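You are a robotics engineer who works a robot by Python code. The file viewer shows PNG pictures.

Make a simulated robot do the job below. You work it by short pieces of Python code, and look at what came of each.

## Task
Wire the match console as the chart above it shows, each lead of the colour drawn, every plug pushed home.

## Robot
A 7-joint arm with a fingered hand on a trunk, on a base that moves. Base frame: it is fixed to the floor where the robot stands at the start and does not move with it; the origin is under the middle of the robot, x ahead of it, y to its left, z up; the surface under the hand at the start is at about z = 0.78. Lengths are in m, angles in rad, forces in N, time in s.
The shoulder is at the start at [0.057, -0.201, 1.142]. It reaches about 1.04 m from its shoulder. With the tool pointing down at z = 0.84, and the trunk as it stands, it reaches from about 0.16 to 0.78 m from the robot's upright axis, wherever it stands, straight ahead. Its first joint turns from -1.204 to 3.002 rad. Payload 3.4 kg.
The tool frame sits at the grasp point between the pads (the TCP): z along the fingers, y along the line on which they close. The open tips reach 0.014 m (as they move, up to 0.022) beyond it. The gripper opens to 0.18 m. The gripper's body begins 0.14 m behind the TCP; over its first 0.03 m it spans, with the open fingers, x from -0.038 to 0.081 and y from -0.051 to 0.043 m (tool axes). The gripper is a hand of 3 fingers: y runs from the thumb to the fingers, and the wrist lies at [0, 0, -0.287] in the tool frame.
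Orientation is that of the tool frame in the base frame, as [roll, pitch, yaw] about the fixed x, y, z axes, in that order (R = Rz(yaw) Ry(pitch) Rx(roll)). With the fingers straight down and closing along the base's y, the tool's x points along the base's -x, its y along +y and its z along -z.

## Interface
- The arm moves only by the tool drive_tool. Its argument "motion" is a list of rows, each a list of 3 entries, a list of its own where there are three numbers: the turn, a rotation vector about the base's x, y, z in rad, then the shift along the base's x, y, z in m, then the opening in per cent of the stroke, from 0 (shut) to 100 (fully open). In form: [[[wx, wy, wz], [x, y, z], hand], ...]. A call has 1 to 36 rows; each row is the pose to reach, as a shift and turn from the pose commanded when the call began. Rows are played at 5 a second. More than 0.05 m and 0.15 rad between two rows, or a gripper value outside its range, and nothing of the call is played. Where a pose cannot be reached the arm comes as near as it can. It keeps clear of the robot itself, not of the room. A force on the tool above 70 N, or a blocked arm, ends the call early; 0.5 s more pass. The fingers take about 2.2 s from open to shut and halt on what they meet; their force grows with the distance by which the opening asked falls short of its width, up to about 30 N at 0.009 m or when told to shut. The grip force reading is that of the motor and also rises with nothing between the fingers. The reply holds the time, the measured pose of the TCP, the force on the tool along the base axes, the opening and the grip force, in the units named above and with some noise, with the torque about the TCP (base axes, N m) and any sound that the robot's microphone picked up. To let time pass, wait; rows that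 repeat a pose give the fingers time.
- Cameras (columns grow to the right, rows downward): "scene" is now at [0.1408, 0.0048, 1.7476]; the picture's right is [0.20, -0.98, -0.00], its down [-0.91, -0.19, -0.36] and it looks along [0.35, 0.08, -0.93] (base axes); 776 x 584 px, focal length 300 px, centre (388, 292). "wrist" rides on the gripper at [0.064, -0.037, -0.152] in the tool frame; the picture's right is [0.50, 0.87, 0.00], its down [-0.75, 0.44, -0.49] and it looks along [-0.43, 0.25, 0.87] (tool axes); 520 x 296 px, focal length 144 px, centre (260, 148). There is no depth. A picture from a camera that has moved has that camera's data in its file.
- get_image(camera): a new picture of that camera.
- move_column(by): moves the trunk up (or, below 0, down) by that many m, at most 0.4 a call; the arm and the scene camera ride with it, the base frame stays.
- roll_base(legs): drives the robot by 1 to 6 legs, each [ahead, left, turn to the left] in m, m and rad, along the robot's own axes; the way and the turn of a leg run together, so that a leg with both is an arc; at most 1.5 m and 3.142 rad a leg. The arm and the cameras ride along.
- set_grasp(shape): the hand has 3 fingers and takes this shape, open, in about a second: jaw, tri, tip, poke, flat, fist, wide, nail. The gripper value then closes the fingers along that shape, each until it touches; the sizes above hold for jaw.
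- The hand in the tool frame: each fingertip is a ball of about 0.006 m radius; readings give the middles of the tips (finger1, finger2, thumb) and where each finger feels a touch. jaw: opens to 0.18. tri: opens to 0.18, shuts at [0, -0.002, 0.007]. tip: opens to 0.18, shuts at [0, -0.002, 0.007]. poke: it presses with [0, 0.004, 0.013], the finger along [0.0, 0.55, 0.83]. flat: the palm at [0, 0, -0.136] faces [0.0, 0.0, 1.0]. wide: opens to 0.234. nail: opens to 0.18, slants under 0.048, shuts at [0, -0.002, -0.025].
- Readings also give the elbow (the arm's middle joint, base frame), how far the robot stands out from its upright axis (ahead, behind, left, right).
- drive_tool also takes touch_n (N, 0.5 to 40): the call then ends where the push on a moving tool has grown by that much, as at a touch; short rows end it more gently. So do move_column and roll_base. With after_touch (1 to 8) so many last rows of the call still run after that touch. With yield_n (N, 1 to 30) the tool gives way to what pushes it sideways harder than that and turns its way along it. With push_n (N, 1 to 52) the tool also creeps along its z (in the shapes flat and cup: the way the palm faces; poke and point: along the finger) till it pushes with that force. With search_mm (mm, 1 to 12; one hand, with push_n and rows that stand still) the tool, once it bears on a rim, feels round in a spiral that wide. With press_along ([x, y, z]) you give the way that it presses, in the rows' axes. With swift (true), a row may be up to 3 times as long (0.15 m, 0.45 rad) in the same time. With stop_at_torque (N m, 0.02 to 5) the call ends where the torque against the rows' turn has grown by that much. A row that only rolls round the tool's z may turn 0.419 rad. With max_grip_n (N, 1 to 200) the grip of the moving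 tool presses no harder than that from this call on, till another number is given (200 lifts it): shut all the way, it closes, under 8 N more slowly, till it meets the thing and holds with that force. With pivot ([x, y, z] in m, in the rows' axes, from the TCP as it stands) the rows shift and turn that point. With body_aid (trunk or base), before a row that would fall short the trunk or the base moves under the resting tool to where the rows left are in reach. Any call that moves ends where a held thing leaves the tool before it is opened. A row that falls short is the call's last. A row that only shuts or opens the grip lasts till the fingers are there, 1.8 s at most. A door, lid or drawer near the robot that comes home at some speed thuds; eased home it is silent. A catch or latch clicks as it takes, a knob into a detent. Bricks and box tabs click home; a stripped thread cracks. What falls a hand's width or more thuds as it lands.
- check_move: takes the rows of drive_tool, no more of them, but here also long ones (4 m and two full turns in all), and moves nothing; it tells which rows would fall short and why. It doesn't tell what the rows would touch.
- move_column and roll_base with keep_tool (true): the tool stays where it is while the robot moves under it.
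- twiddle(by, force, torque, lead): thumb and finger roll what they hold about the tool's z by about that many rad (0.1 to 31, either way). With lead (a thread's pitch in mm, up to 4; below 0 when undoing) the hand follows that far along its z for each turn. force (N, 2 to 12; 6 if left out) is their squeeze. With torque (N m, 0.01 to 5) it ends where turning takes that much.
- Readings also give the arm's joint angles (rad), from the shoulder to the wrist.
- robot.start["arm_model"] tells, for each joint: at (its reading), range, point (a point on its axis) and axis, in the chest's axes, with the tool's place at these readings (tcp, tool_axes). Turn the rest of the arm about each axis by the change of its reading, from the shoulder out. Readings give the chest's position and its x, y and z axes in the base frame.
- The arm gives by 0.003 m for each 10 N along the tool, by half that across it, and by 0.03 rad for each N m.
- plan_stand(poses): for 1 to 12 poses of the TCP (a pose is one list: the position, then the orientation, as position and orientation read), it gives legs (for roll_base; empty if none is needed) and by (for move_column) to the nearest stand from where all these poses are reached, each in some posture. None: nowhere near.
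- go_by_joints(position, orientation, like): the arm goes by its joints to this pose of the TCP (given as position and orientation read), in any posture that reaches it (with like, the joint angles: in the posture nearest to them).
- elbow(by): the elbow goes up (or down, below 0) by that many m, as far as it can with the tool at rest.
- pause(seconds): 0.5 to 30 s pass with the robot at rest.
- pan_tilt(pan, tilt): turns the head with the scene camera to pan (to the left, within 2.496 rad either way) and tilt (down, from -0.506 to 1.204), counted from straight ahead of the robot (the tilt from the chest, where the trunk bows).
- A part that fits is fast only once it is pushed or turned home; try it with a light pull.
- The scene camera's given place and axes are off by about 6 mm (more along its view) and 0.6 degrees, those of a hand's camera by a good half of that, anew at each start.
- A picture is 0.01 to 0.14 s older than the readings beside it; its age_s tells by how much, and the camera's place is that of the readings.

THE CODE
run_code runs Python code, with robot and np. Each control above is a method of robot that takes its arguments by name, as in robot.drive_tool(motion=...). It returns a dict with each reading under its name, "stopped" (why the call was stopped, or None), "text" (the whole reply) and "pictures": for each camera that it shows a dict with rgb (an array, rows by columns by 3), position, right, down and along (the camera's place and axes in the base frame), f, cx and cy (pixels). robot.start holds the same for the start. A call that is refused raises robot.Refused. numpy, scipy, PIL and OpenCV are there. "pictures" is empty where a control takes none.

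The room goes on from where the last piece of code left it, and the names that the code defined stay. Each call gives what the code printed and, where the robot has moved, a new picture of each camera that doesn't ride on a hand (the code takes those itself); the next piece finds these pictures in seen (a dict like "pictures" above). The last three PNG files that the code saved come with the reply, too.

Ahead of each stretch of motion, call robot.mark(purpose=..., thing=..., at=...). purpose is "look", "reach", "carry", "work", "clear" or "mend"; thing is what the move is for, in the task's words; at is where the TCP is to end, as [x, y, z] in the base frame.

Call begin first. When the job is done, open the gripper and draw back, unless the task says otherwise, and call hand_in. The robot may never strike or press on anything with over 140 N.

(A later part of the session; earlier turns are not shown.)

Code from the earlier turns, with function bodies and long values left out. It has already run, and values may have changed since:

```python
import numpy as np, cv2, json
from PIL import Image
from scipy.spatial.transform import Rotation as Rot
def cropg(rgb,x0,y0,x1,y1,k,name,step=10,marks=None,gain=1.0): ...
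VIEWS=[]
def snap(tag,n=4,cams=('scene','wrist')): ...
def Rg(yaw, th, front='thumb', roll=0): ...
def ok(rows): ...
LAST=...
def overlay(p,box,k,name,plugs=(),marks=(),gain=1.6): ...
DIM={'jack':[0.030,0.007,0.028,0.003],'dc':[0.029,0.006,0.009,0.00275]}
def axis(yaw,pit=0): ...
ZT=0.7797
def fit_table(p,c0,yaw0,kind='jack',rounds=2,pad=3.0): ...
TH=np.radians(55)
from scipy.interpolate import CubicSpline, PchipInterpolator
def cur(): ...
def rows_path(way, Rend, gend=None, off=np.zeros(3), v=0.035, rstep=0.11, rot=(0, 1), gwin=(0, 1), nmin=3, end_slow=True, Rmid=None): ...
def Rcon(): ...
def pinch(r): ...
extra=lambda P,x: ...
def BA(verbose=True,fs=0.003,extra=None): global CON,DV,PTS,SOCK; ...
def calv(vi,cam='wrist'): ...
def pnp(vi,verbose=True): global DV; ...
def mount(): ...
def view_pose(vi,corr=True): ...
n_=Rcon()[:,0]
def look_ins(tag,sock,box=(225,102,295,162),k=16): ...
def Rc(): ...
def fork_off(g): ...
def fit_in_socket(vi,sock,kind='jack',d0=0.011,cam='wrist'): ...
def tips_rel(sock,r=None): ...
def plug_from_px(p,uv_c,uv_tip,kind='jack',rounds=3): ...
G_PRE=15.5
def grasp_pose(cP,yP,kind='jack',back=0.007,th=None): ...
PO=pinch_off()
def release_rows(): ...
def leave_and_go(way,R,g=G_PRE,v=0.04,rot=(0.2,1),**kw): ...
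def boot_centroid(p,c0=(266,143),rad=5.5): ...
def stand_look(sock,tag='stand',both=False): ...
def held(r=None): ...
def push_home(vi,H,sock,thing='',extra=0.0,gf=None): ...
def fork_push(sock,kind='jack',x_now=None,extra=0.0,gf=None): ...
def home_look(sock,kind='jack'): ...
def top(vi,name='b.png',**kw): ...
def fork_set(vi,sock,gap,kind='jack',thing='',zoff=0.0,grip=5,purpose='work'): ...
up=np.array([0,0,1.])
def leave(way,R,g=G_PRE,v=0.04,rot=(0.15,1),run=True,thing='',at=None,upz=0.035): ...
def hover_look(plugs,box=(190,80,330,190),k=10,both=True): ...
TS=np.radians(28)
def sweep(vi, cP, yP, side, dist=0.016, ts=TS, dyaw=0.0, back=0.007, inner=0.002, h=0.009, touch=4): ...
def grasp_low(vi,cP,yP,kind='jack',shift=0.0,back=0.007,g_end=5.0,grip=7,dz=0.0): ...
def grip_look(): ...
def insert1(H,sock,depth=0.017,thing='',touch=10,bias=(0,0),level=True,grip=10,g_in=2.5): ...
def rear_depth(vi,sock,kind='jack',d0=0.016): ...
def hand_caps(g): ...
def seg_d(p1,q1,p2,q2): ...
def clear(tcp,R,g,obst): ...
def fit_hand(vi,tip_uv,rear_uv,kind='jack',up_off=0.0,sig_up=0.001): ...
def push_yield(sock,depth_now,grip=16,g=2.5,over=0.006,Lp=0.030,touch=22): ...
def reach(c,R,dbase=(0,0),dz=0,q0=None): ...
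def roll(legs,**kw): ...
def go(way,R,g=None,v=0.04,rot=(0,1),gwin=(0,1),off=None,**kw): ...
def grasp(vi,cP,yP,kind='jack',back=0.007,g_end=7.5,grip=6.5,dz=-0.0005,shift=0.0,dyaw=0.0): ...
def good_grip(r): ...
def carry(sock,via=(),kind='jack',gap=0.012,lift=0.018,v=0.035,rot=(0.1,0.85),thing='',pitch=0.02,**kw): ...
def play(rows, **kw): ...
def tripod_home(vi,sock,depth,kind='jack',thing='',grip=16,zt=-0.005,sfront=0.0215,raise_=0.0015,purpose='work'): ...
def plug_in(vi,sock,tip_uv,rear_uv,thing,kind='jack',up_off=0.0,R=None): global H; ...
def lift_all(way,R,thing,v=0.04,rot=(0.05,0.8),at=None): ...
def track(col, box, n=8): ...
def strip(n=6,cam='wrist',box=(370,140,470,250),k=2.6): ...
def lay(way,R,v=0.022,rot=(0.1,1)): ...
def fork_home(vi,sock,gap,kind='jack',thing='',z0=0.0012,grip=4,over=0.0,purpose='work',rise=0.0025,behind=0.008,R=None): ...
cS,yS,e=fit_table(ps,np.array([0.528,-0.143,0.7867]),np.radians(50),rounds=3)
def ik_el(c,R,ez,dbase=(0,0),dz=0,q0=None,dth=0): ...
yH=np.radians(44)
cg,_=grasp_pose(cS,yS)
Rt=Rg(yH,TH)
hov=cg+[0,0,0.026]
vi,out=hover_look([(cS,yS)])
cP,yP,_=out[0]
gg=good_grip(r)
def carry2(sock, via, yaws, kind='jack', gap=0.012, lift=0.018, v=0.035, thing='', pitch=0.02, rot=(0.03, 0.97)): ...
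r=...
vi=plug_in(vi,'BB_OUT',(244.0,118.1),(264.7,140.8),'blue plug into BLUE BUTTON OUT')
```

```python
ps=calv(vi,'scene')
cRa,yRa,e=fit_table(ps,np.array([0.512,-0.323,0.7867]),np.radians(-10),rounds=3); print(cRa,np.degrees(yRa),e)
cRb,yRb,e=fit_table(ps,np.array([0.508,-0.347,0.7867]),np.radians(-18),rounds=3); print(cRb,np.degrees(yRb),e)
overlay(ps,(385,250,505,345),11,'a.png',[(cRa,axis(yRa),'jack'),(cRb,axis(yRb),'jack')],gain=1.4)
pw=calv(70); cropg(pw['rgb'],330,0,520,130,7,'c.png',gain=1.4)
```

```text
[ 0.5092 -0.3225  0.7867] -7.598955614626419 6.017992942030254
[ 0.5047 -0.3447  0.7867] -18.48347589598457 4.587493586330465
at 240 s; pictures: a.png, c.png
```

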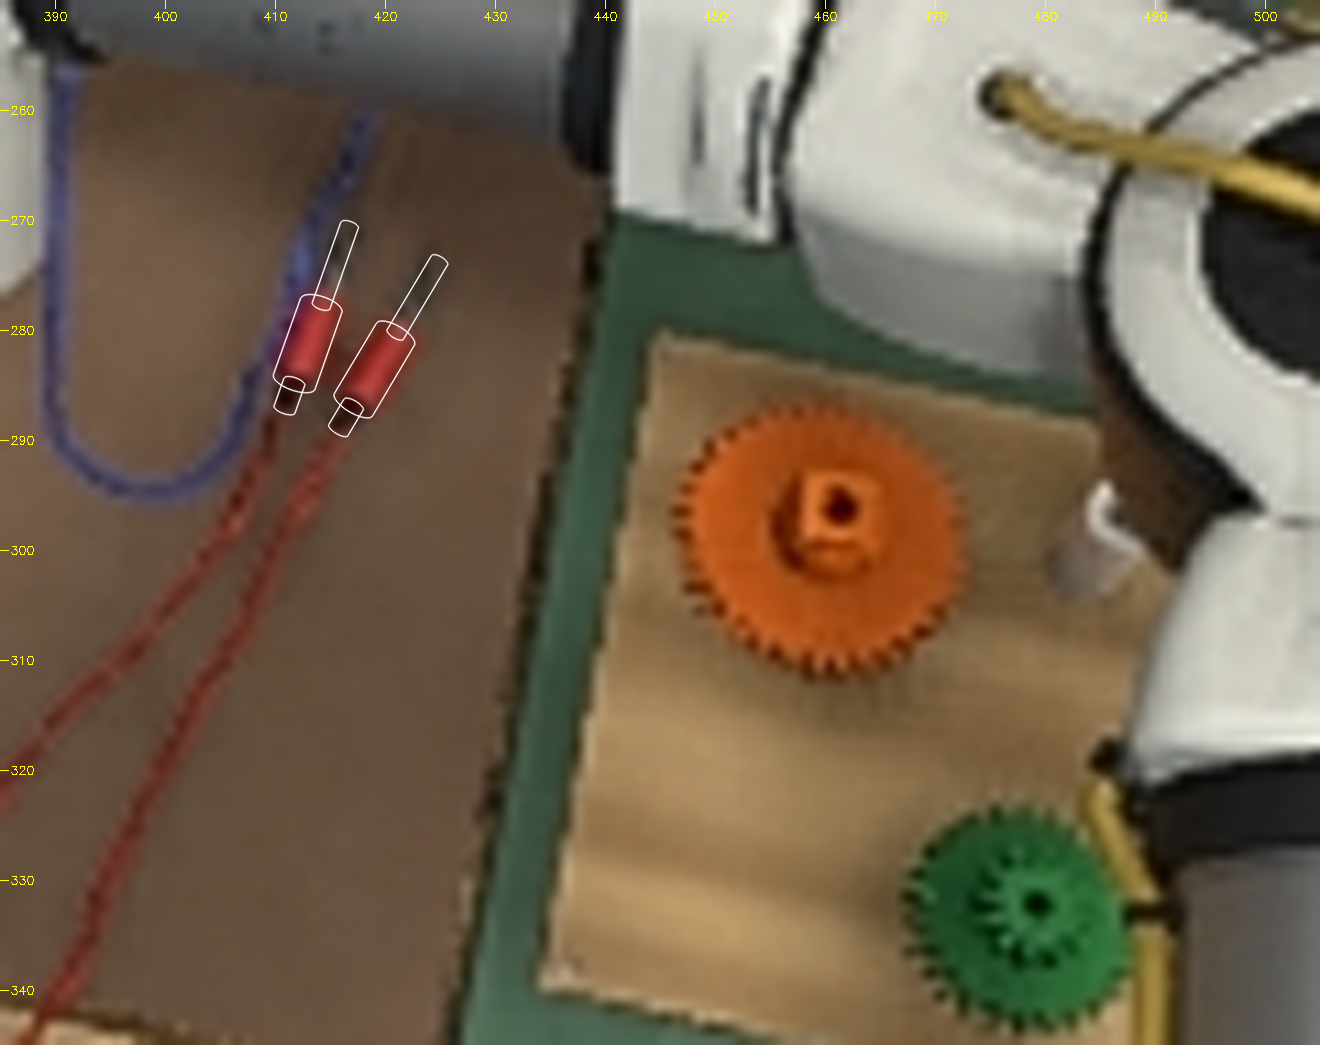

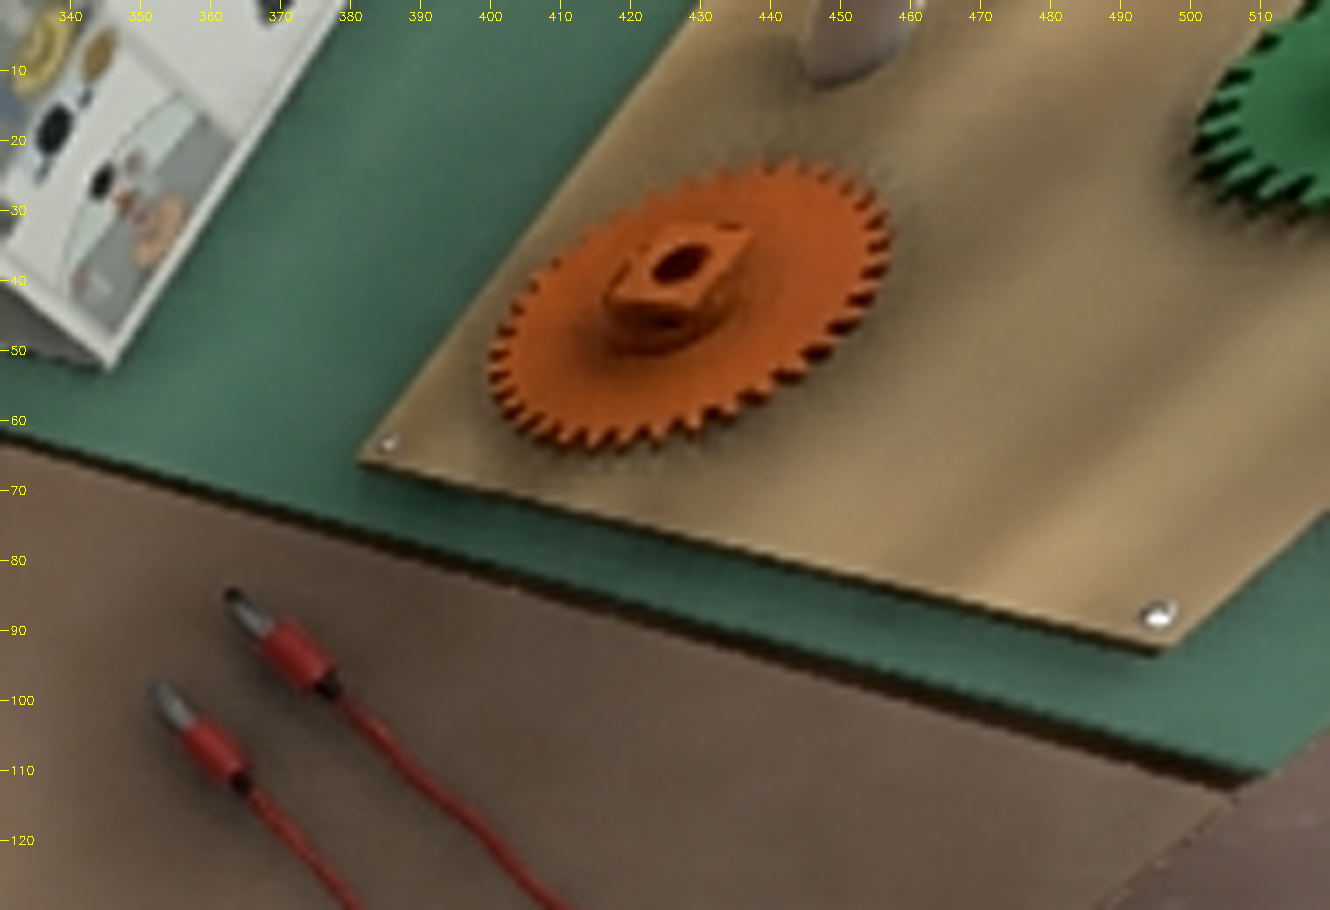

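```python
yH=np.radians(-15); Rs=Rg(yH,TS); a=axis(yRb); l=np.cross(up,a)
cf=cRb-0.0215*a-l*0.0078; cf[2]=ZT+0.034
hov=cf+Rs@(PO-fork_off(G_PRE))
print(reach(cf,Rs,q0=np.array(LAST['joint angles'])),reach(cf-[0,0.025,0.025],Rg(yH,TH),q0=np.array(LAST['joint angles'])))
r=leave([[0.58,-0.27,0.875],hov+[0.004,0.006,0.025],hov],Rs,thing='red lead, first plug',upz=0.03,rot=(0.15,0.92))
print(LAST['elbow'])
vi,out=hover_look([(cRb,yRb),(cRa,yRa)]); top(vi)
```

```text
([1.86, 0.37, -1.87, 1.93, -1.98, 1.42, 1.88], np.float64(0.0), 'margin', np.float64(0.58), 'elbow', [0.36, -0.65, 1.2]) ([1.83, 0.14, -2.12, 2.12, -2.45, 1.72, 2.38], np.float64(0.0), 'margin', np.float64(0.29), 'elbow', [0.38, -0.56, 1.18])
t 242.9 pos [0.4867, -0.3469, 0.8245] F [-0.1, -0.6, -0.7] T [0.0, 0.0, -0.01] w 0.029 ff 0.0
  tips(tool) [[0.0182, 0.01, 0.0072], [-0.0165, 0.0102, 0.0066], [-0.0006, -0.0196, 0.0069]] q [1.794, 0.379, -1.791, 1.925, -2.019, 1.496, 1.854]
[0.36, -0.6513, 1.1802]
78 wrist {'ST_OUT': [0.3, -1.2]}
pnp [-0.2274  0.0091 -0.3722 -0.233  -1.7656  0.1033]
[ 0.5056 -0.3451  0.7867] -16.33096894263919 3.5865900231875294
[ 0.5116 -0.3227  0.7867] -6.576942294134258 5.781256548921115
at 243 s; pictures: scene, a.png, b.png
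```

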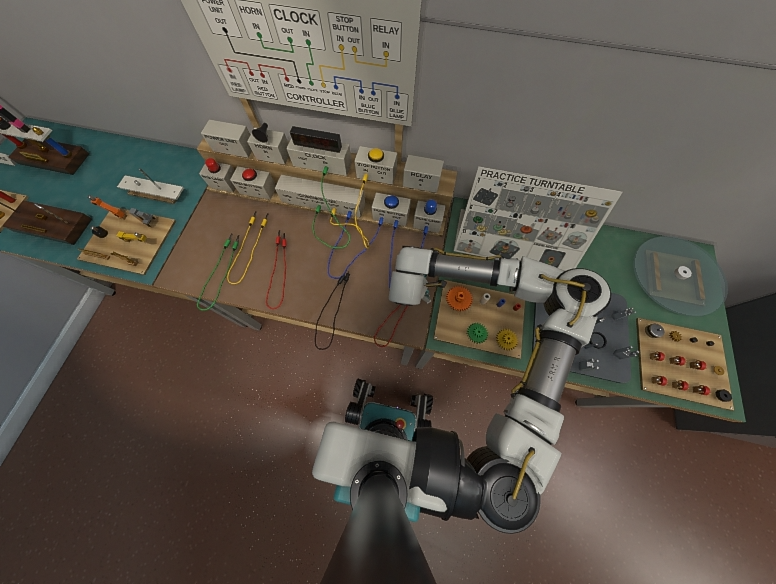

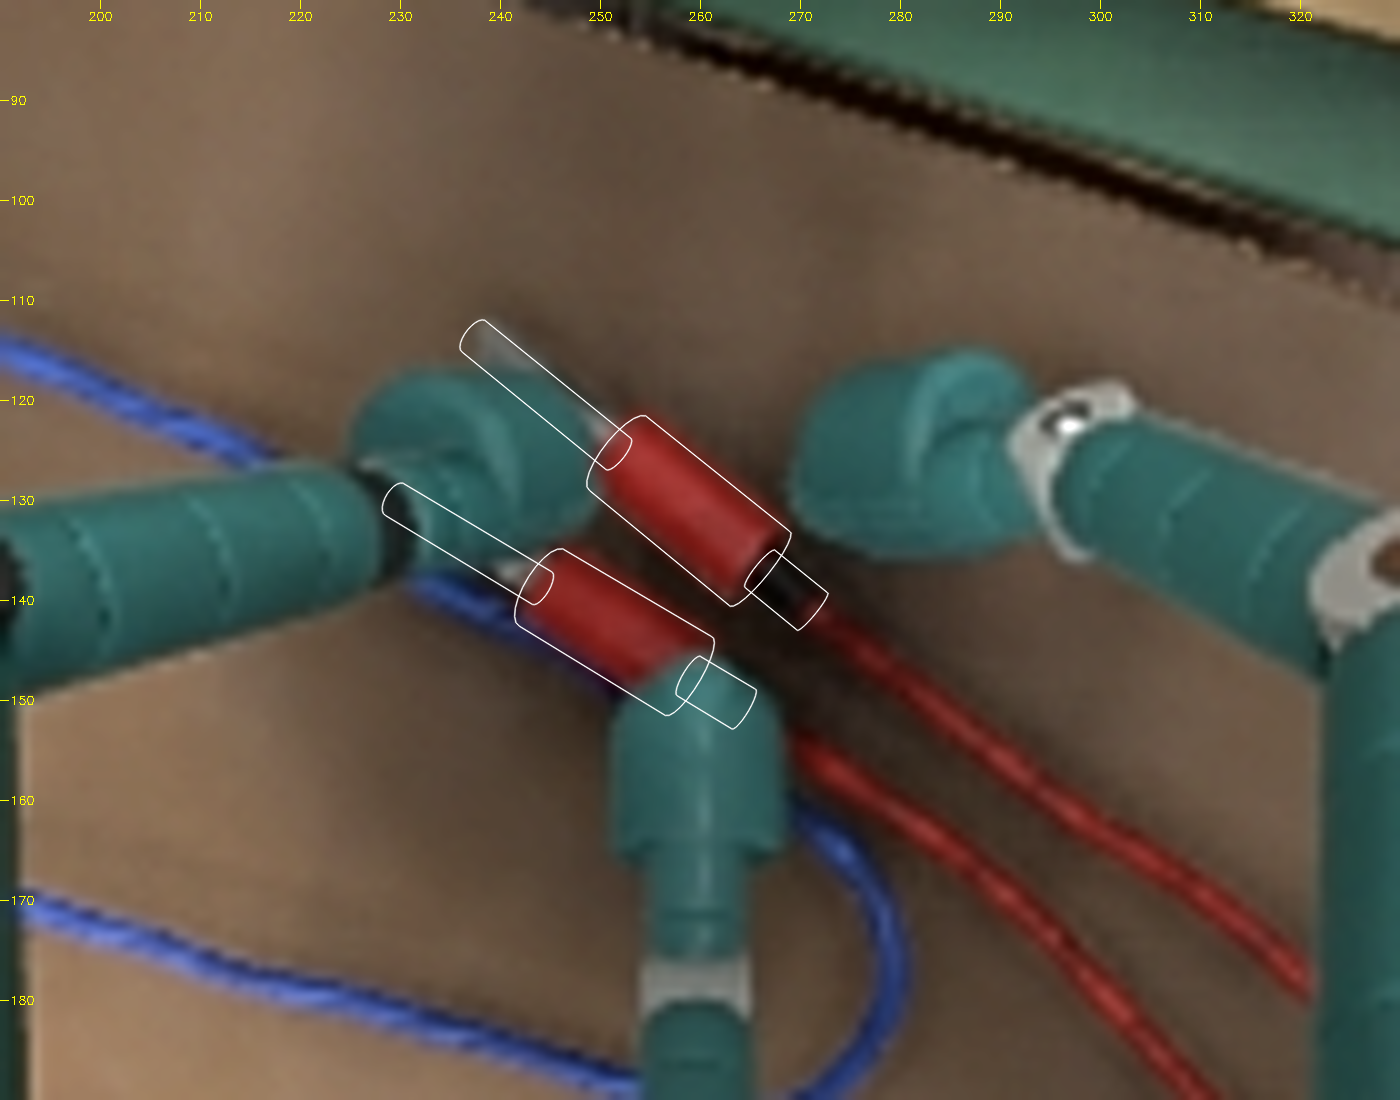

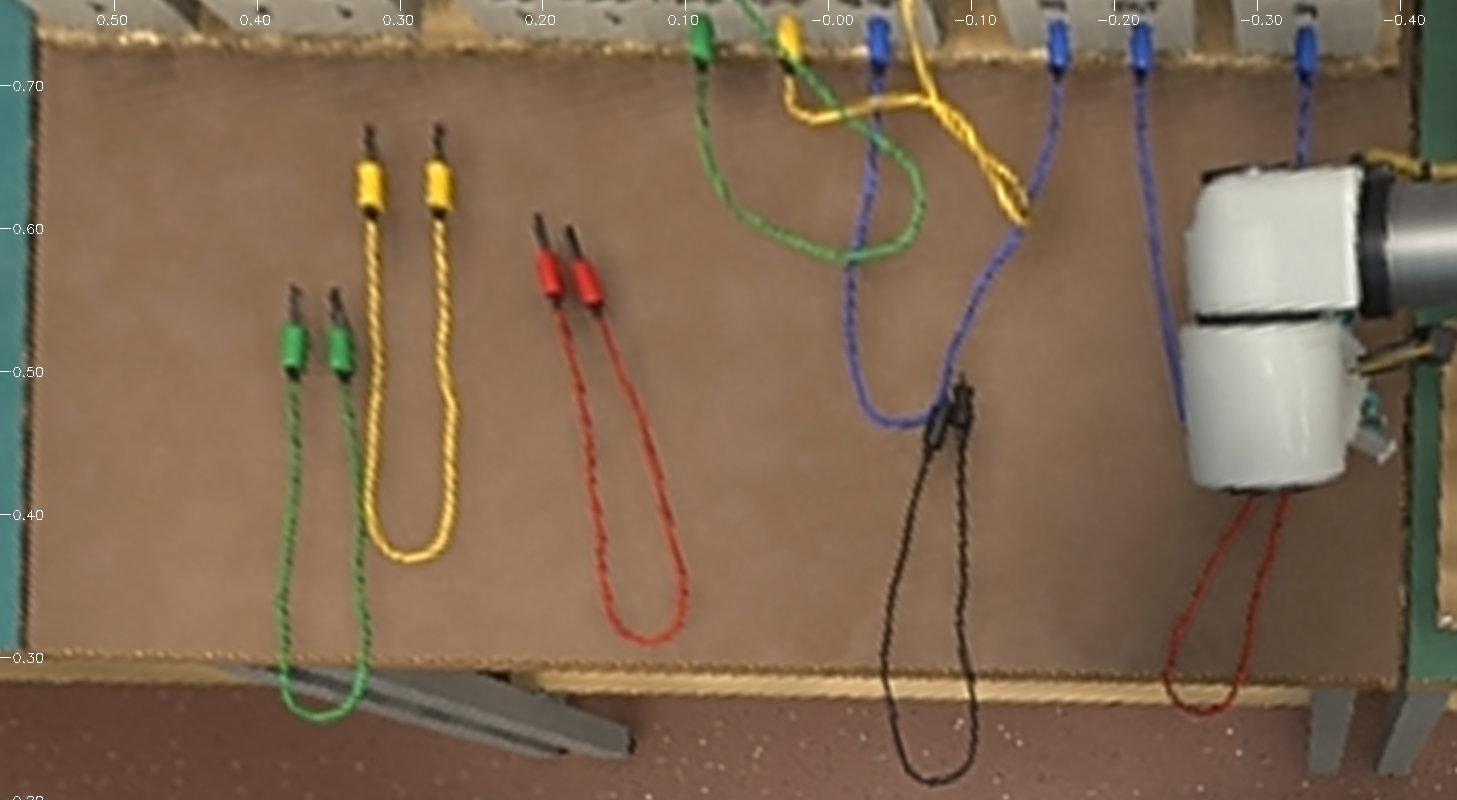

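```python
cP,yP,_=out[0]
cN=sweep(vi,cP,yP,+1,dist=0.025,back=0.0205,inner=0.0075,h=0.0095,dyaw=0.05)
cN=cP-np.cross(up,axis(yP))*0.022
vi,out=hover_look([(cN,yP+0.05),out[1][:2]],both=False)
```

```text
t 245.8 pos [0.4738, -0.3699, 0.8028] F [0.2, 1.2, 0.1] T [-0.05, -0.02, 0.0] w 0.029 ff 0.1
  tips(tool) [[0.0182, 0.01, 0.0072], [-0.0171, 0.0105, 0.0079], [-0.0006, -0.0196, 0.0069]] q [1.765, 0.192, -2.051, 2.157, -2.512, 1.787, 2.302]
 tips z [10.8 10.  35.2]
79 wrist {'ST_OUT': [-0.4, 0.8], 'RELAY': [0.7, 0.9]}
pnp [ 0.8356 -0.2078 -0.3117 -0.6776  0.9464  0.228 ]
[ 0.4978 -0.3695  0.7867] -18.151163360403153 4.196530868469675
[ 0.5104 -0.3243  0.7867] -15.579908609969932 6.26104834942681
at 246 s; pictures: scene, a.png
```

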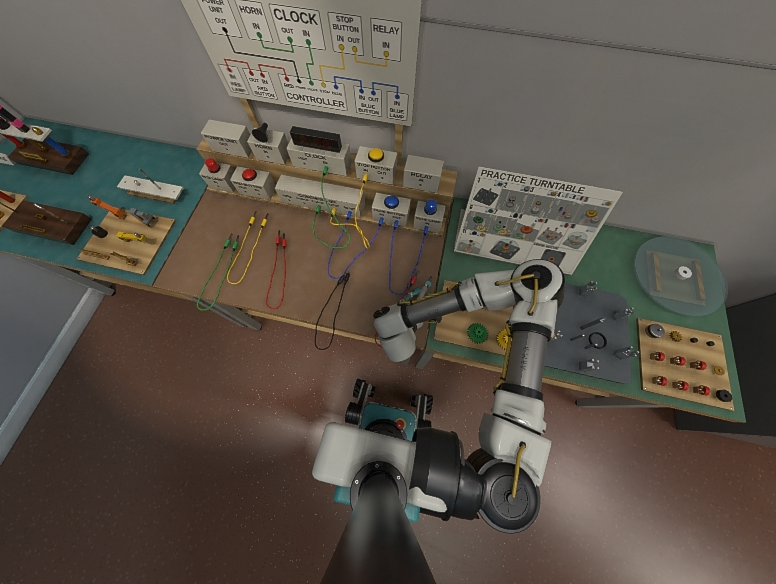

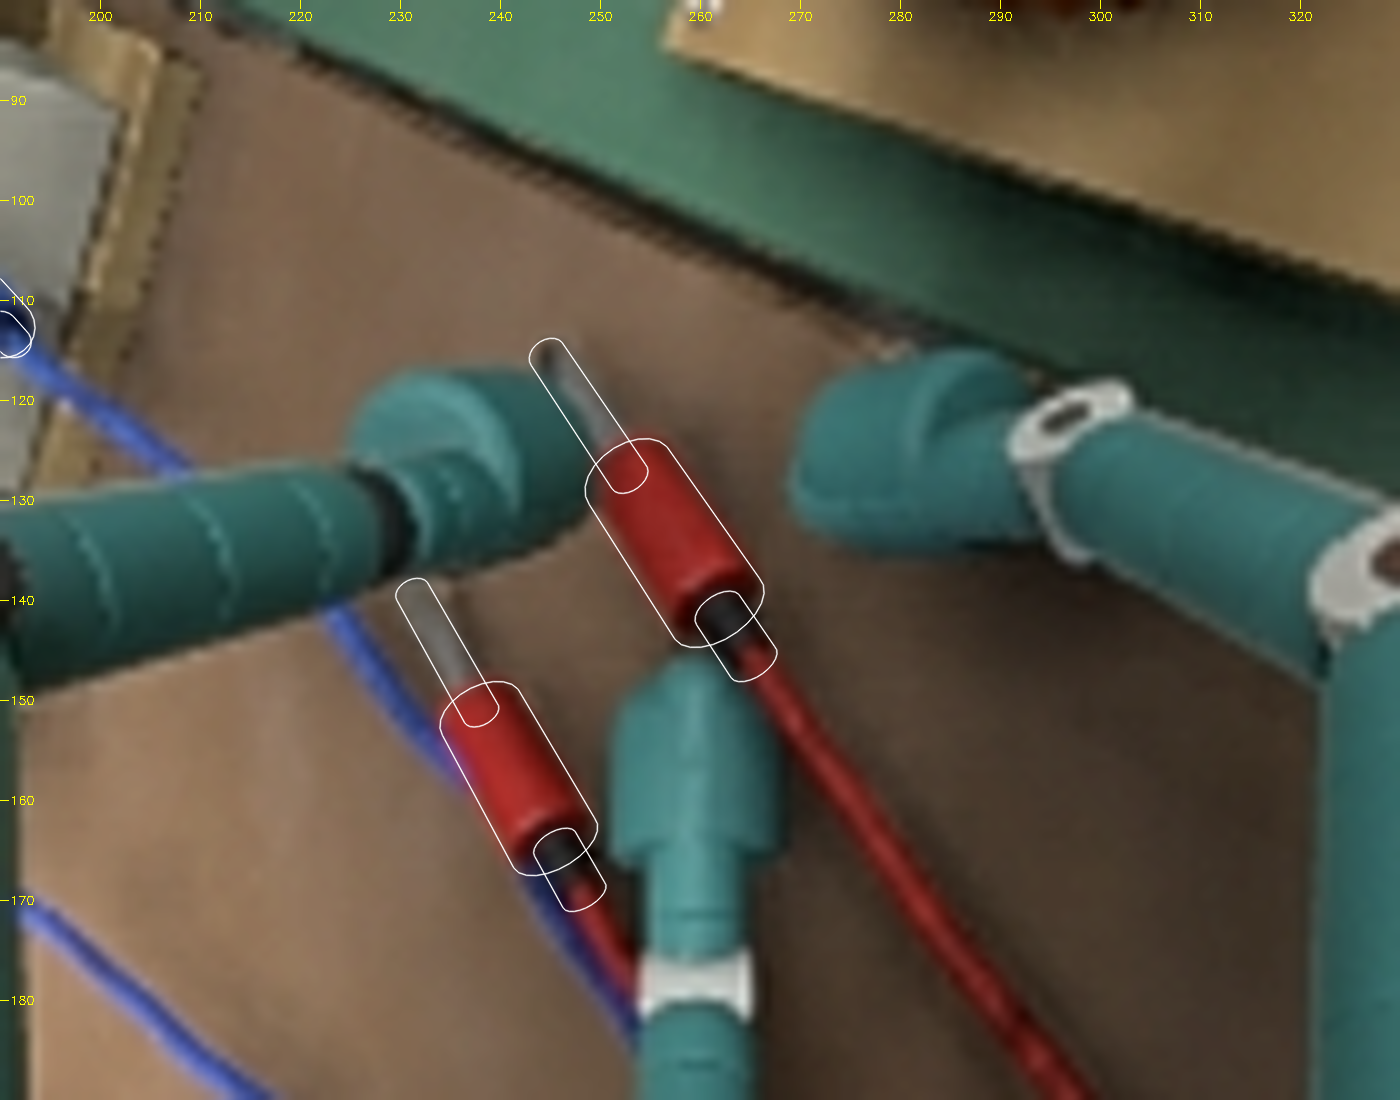

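```python
cP,yP,_=out[0]
r=grasp_low(vi,cP,yP,shift=-0.002,g_end=6.8,grip=6.2); gg=good_grip(r); print(gg); grip_look()
```

```text
t 252.2 pos [0.4881, -0.3664, 0.7958] F [0.6, 0.3, 0.6] T [0.04, 0.02, 0.0] w 0.0209 ff 6.4
  tips(tool) [[0.011, 0.0034, 0.0052], [-0.0108, 0.0044, 0.0063], [-0.0003, -0.0106, 0.0035]] q [1.789, 0.133, -2.075, 2.061, -2.431, 1.763, 2.358]
  > mean force: [-0.16, 0.28, -0.21]
  > touch: [[0.0066, 0.0042, 0.0047], [-0.0071, 0.0045, 0.0049], -]
 tips z [10.3  8.9 22.7]
  span 0.0218 contact below tip centre -0.0002
True
at 253 s; pictures: scene, b.png
```

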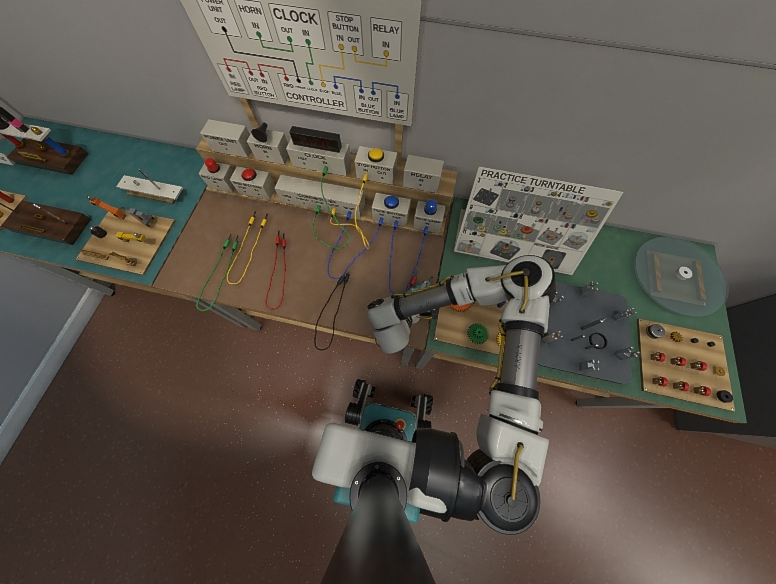

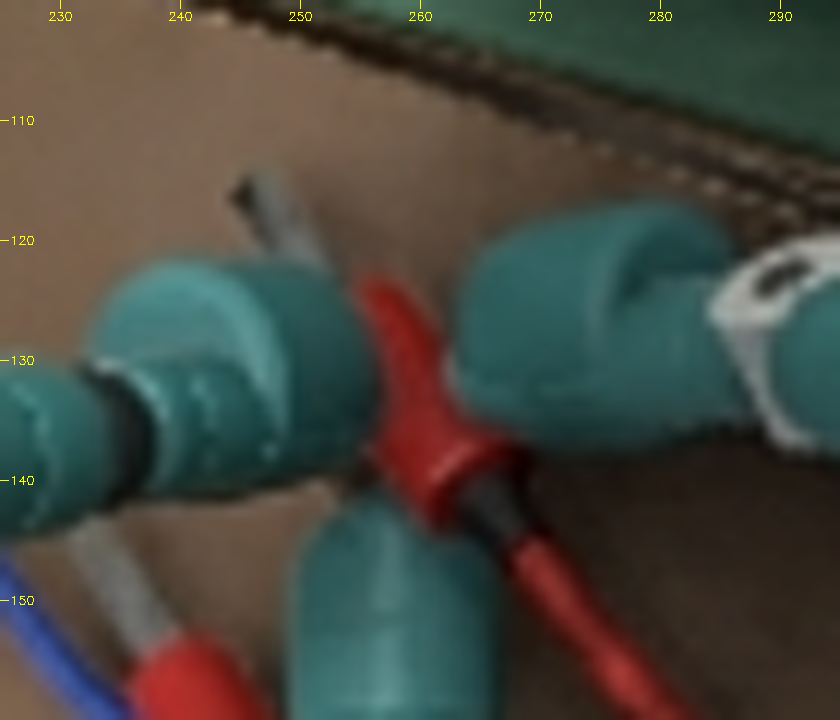

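```python
r=lift_all([[0.505,-0.36,0.95],[0.565,-0.335,1.25],[0.585,-0.325,1.435]],Rg(0,1.15),'red lead to RED BUTTON OUT',v=0.038)
v=snap('hang',1); vi=len(VIEWS)-1
Image.fromarray(np.clip(v['wrist']['f32']*1.3,0,255).astype(np.uint8)).resize((1300,740),Image.BICUBIC).save('a.png')
```

```text
rows 20
t 259.8 pos [0.5829, -0.3248, 1.4417] F [-0.2, 0.8, -1.1] T [-0.02, -0.02, 0.0] w 0.0215 ff 6.0
  tips(tool) [[0.011, 0.0034, 0.0052], [-0.0112, 0.0047, 0.0056], [-0.0003, -0.0106, 0.0035]] q [2.571, 0.37, -1.482, 1.421, -1.822, 1.513, 1.04]
  > touch: [[0.006, 0.0041, 0.0055], [-0.0074, 0.0044, 0.0048], [-0.0002, -0.0064, 0.0078]]
at 260 s; pictures: scene, a.png
```

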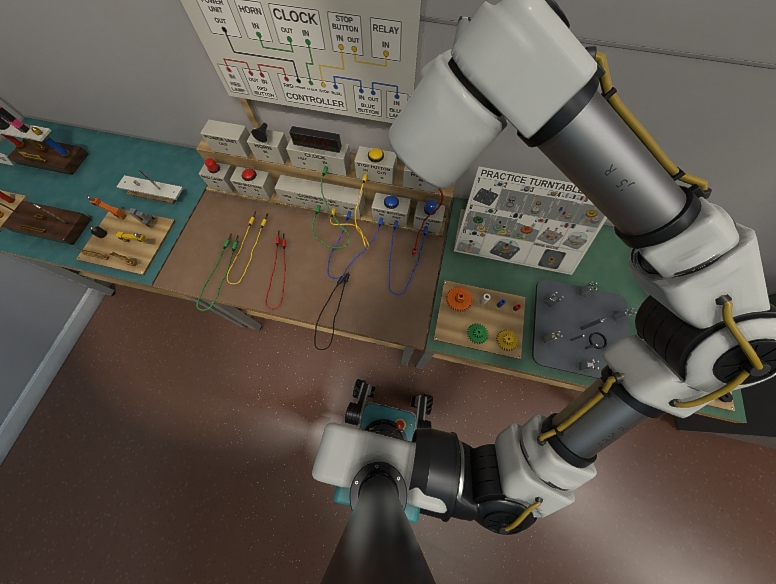

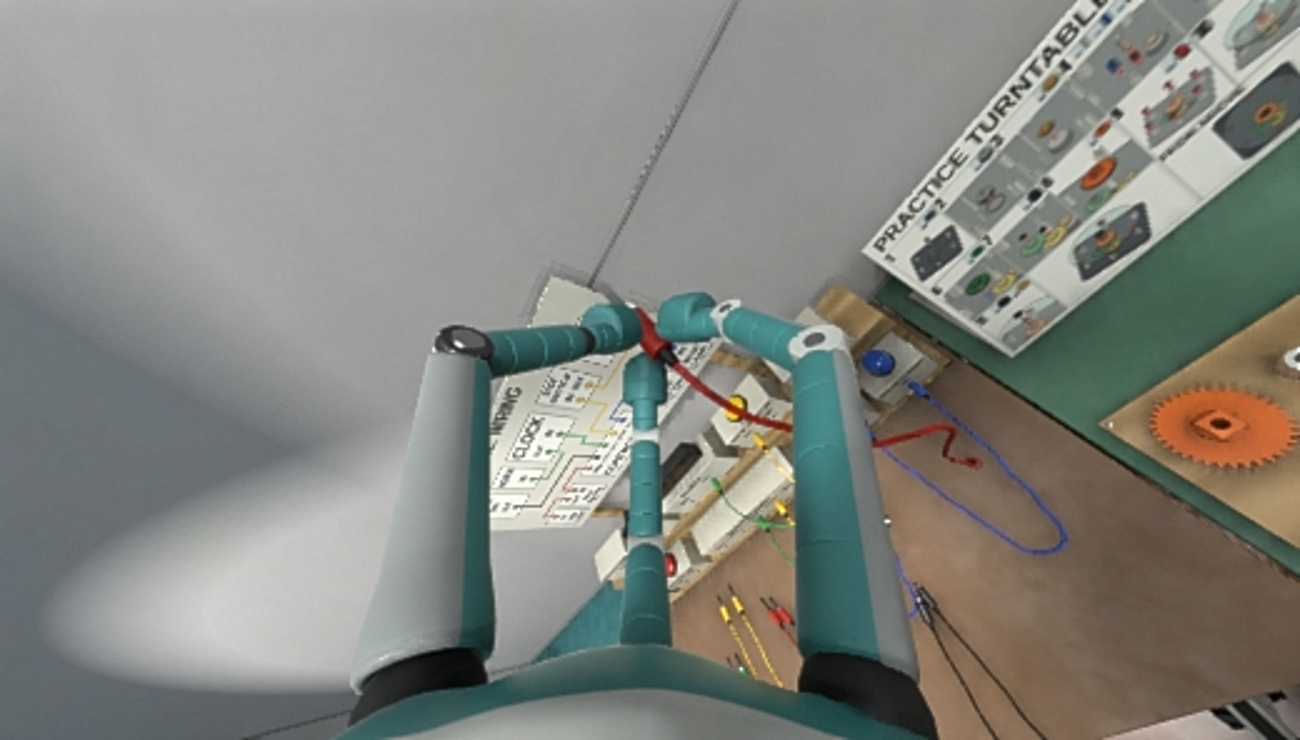

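```python
r=roll([[-0.003,0.70,0]])
ims=strip(7,box=(340,130,470,250),k=1.7)
```

```text
t 266.4 pos [0.5859, 0.3708, 1.4424] F [0.4, 0.1, -0.9] T [0.0, -0.03, -0.01] w 0.0215 ff 5.7
  tips(tool) [[0.011, 0.0034, 0.0052], [-0.0112, 0.0047, 0.0056], [-0.0003, -0.0106, 0.0035]] q [2.573, 0.375, -1.48, 1.424, -1.82, 1.515, 1.04]
  > touch: [[0.0072, 0.004, 0.0047], [-0.0063, 0.0041, 0.0054], [0.0004, -0.0059, 0.0076]]
  base [-0.0519, 0.3584, -0.01]
at 267 s; pictures: scene, a.png
```

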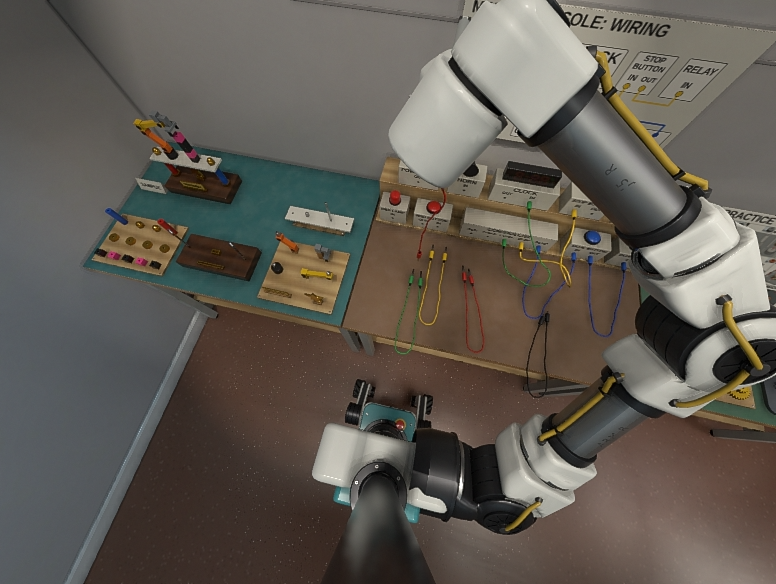

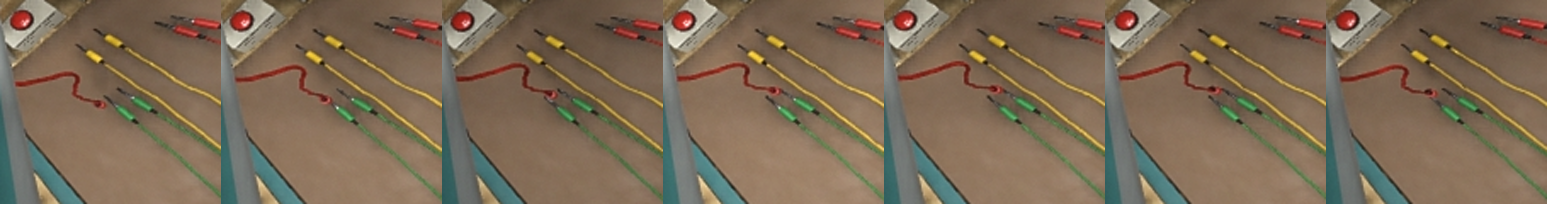

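```python
robot.mark(purpose='carry',thing='red lead to RED BUTTON OUT',at=[0.49,0.49,1.178])
r=lay([[0.645,0.468,1.405],[0.66,0.488,1.35],[0.59,0.492,1.285],[0.49,0.492,1.17]],Rg(-0.2,TH),v=0.021)
v=snap('lay',3); vi=len(VIEWS)-1; pnp(vi); top(vi)
Image.fromarray(np.clip(v['wrist']['f32']*1.3,0,255).astype(np.uint8)).resize((1300,740),Image.BICUBIC).save('a.png')
```

```text
rows 23
t 272.6 pos [0.4859, 0.488, 1.1751] F [0.5, 0.6, -0.3] T [-0.02, 0.01, 0.0] w 0.0216 ff 6.5
  tips(tool) [[0.011, 0.0034, 0.0052], [-0.0113, 0.004, 0.0063], [-0.0003, -0.0106, 0.0035]] q [2.402, 0.003, -1.574, 1.682, -1.792, 1.745, 1.792]
  > touch: [[0.0075, 0.0035, 0.0048], [-0.0066, 0.0037, 0.0052], [-0.0003, -0.006, 0.0078]]
82 wrist {}
no holes seen
at 273 s; pictures: scene, b.png, a.png
```

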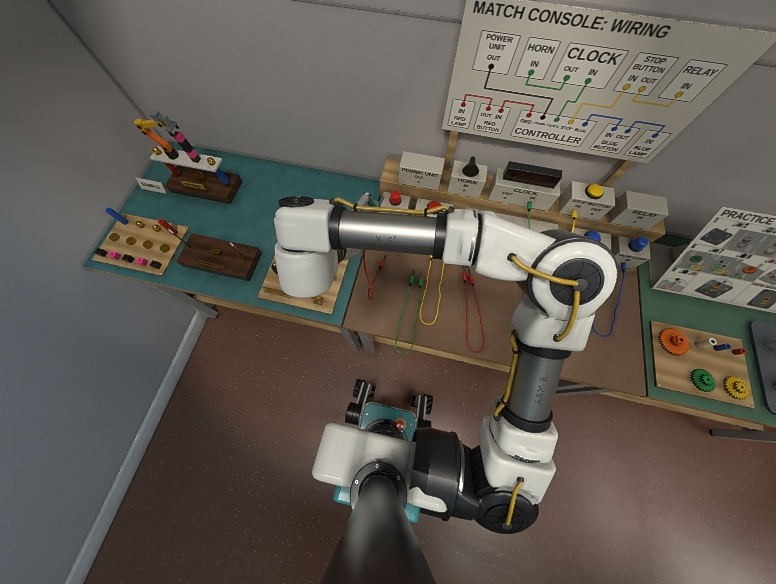

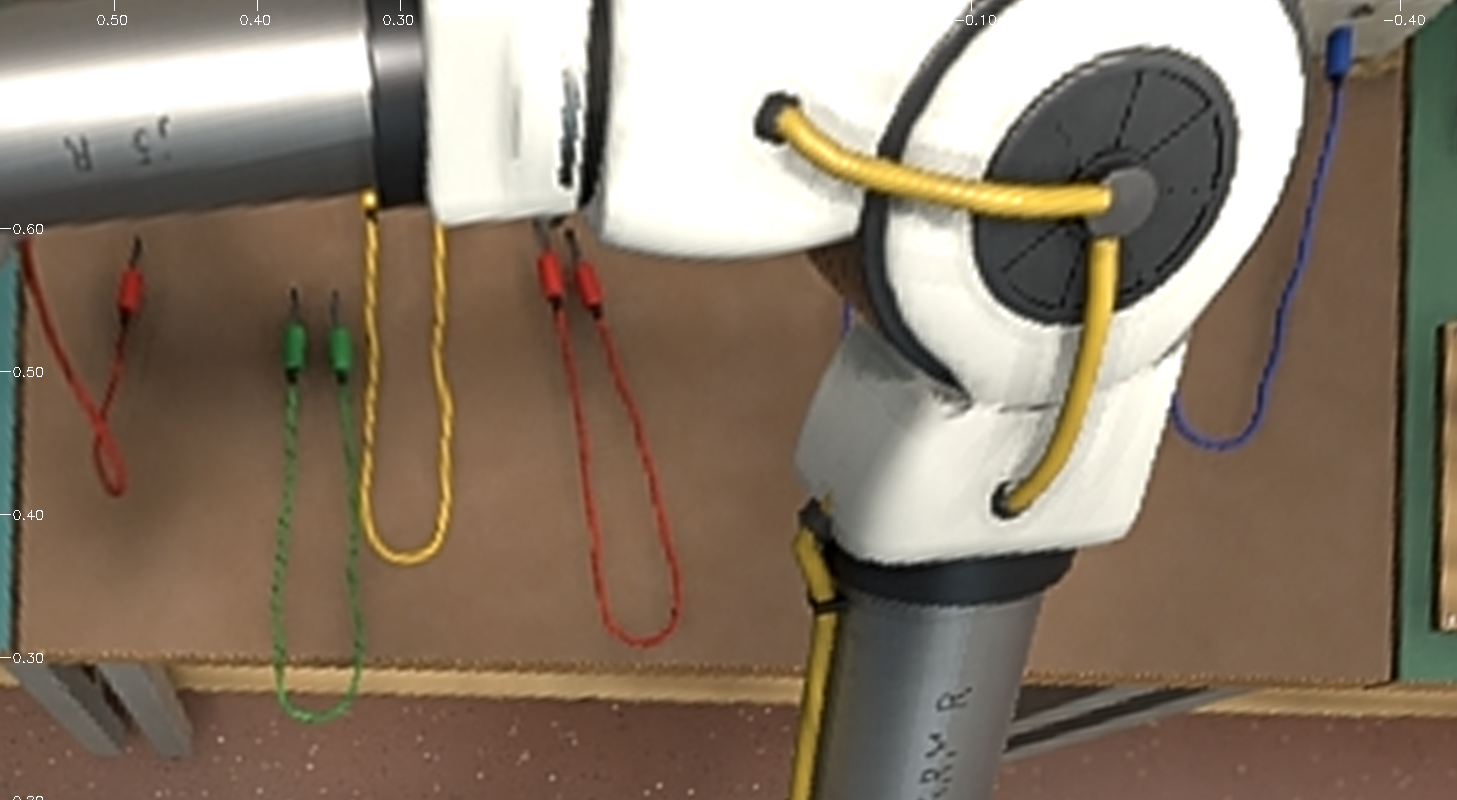

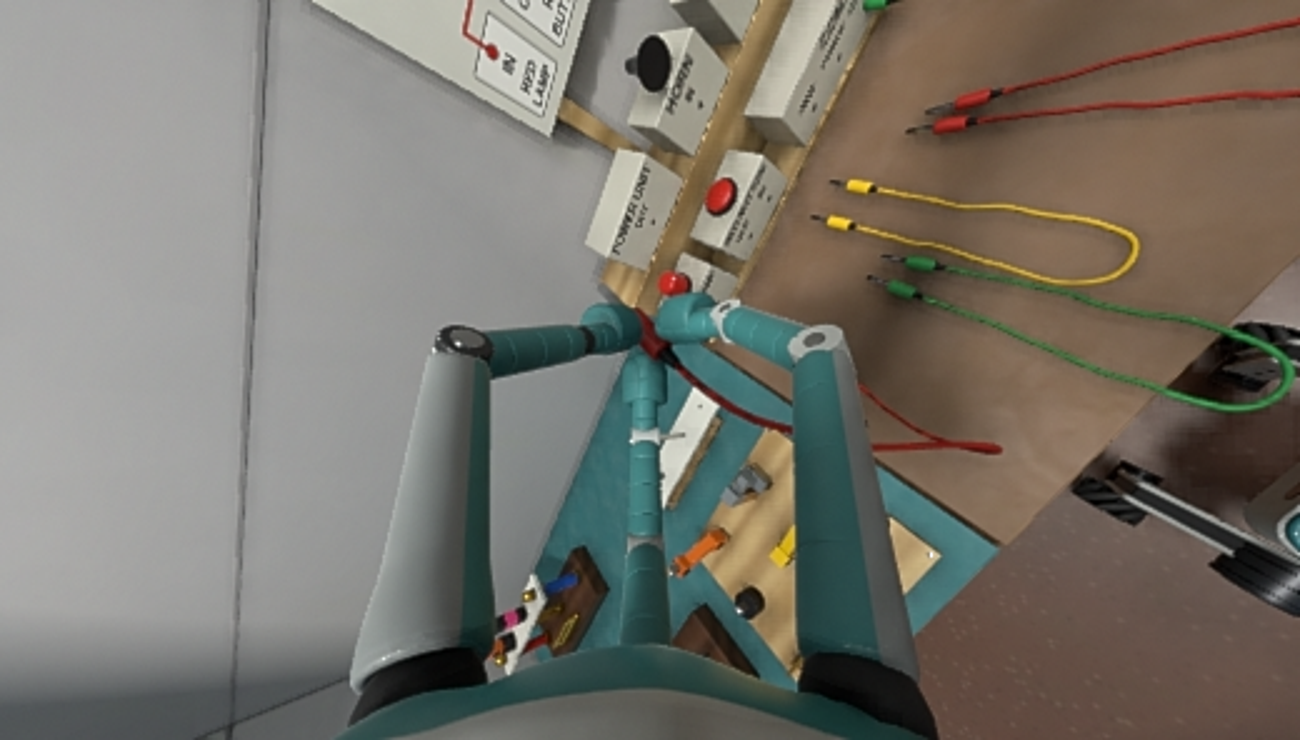

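```python
r=carry2('RB_OUT',[[0.515,0.48,1.05],[0.575,0.44,0.895]],[(0.45,-26),(0.85,-22)],thing='red lead to RED BUTTON OUT',lift=0,v=0.032)
if r is not None and held(r): vi=stand_look('RB_OUT',both=True); top(vi)
```

```text
rows 17
t 280.1 pos [0.6648, 0.3747, 0.8254] F [0.1, -0.3, 0.0] T [-0.02, 0.01, 0.01] w 0.0202 ff 6.4
  tips(tool) [[0.011, 0.0034, 0.0052], [-0.0113, 0.004, 0.0063], [-0.0003, -0.0106, 0.0035]] q [1.962, 0.134, -2.217, 1.707, -2.471, 1.127, 2.042]
  > touch: [[0.0073, 0.0038, 0.0052], [-0.007, 0.004, 0.0049], [0.0007, -0.0055, 0.0076]]
83 wrist {'RL': [-0.6, 1.3], 'RB_IN': [0.4, 1.0], 'PWR': [-0.0, 0.4]}
pnp [ 0.7893  0.2469 -0.5702 -0.2692  0.9367 -0.3029]
at 280 s; pictures: scene, a.png, b.png
```

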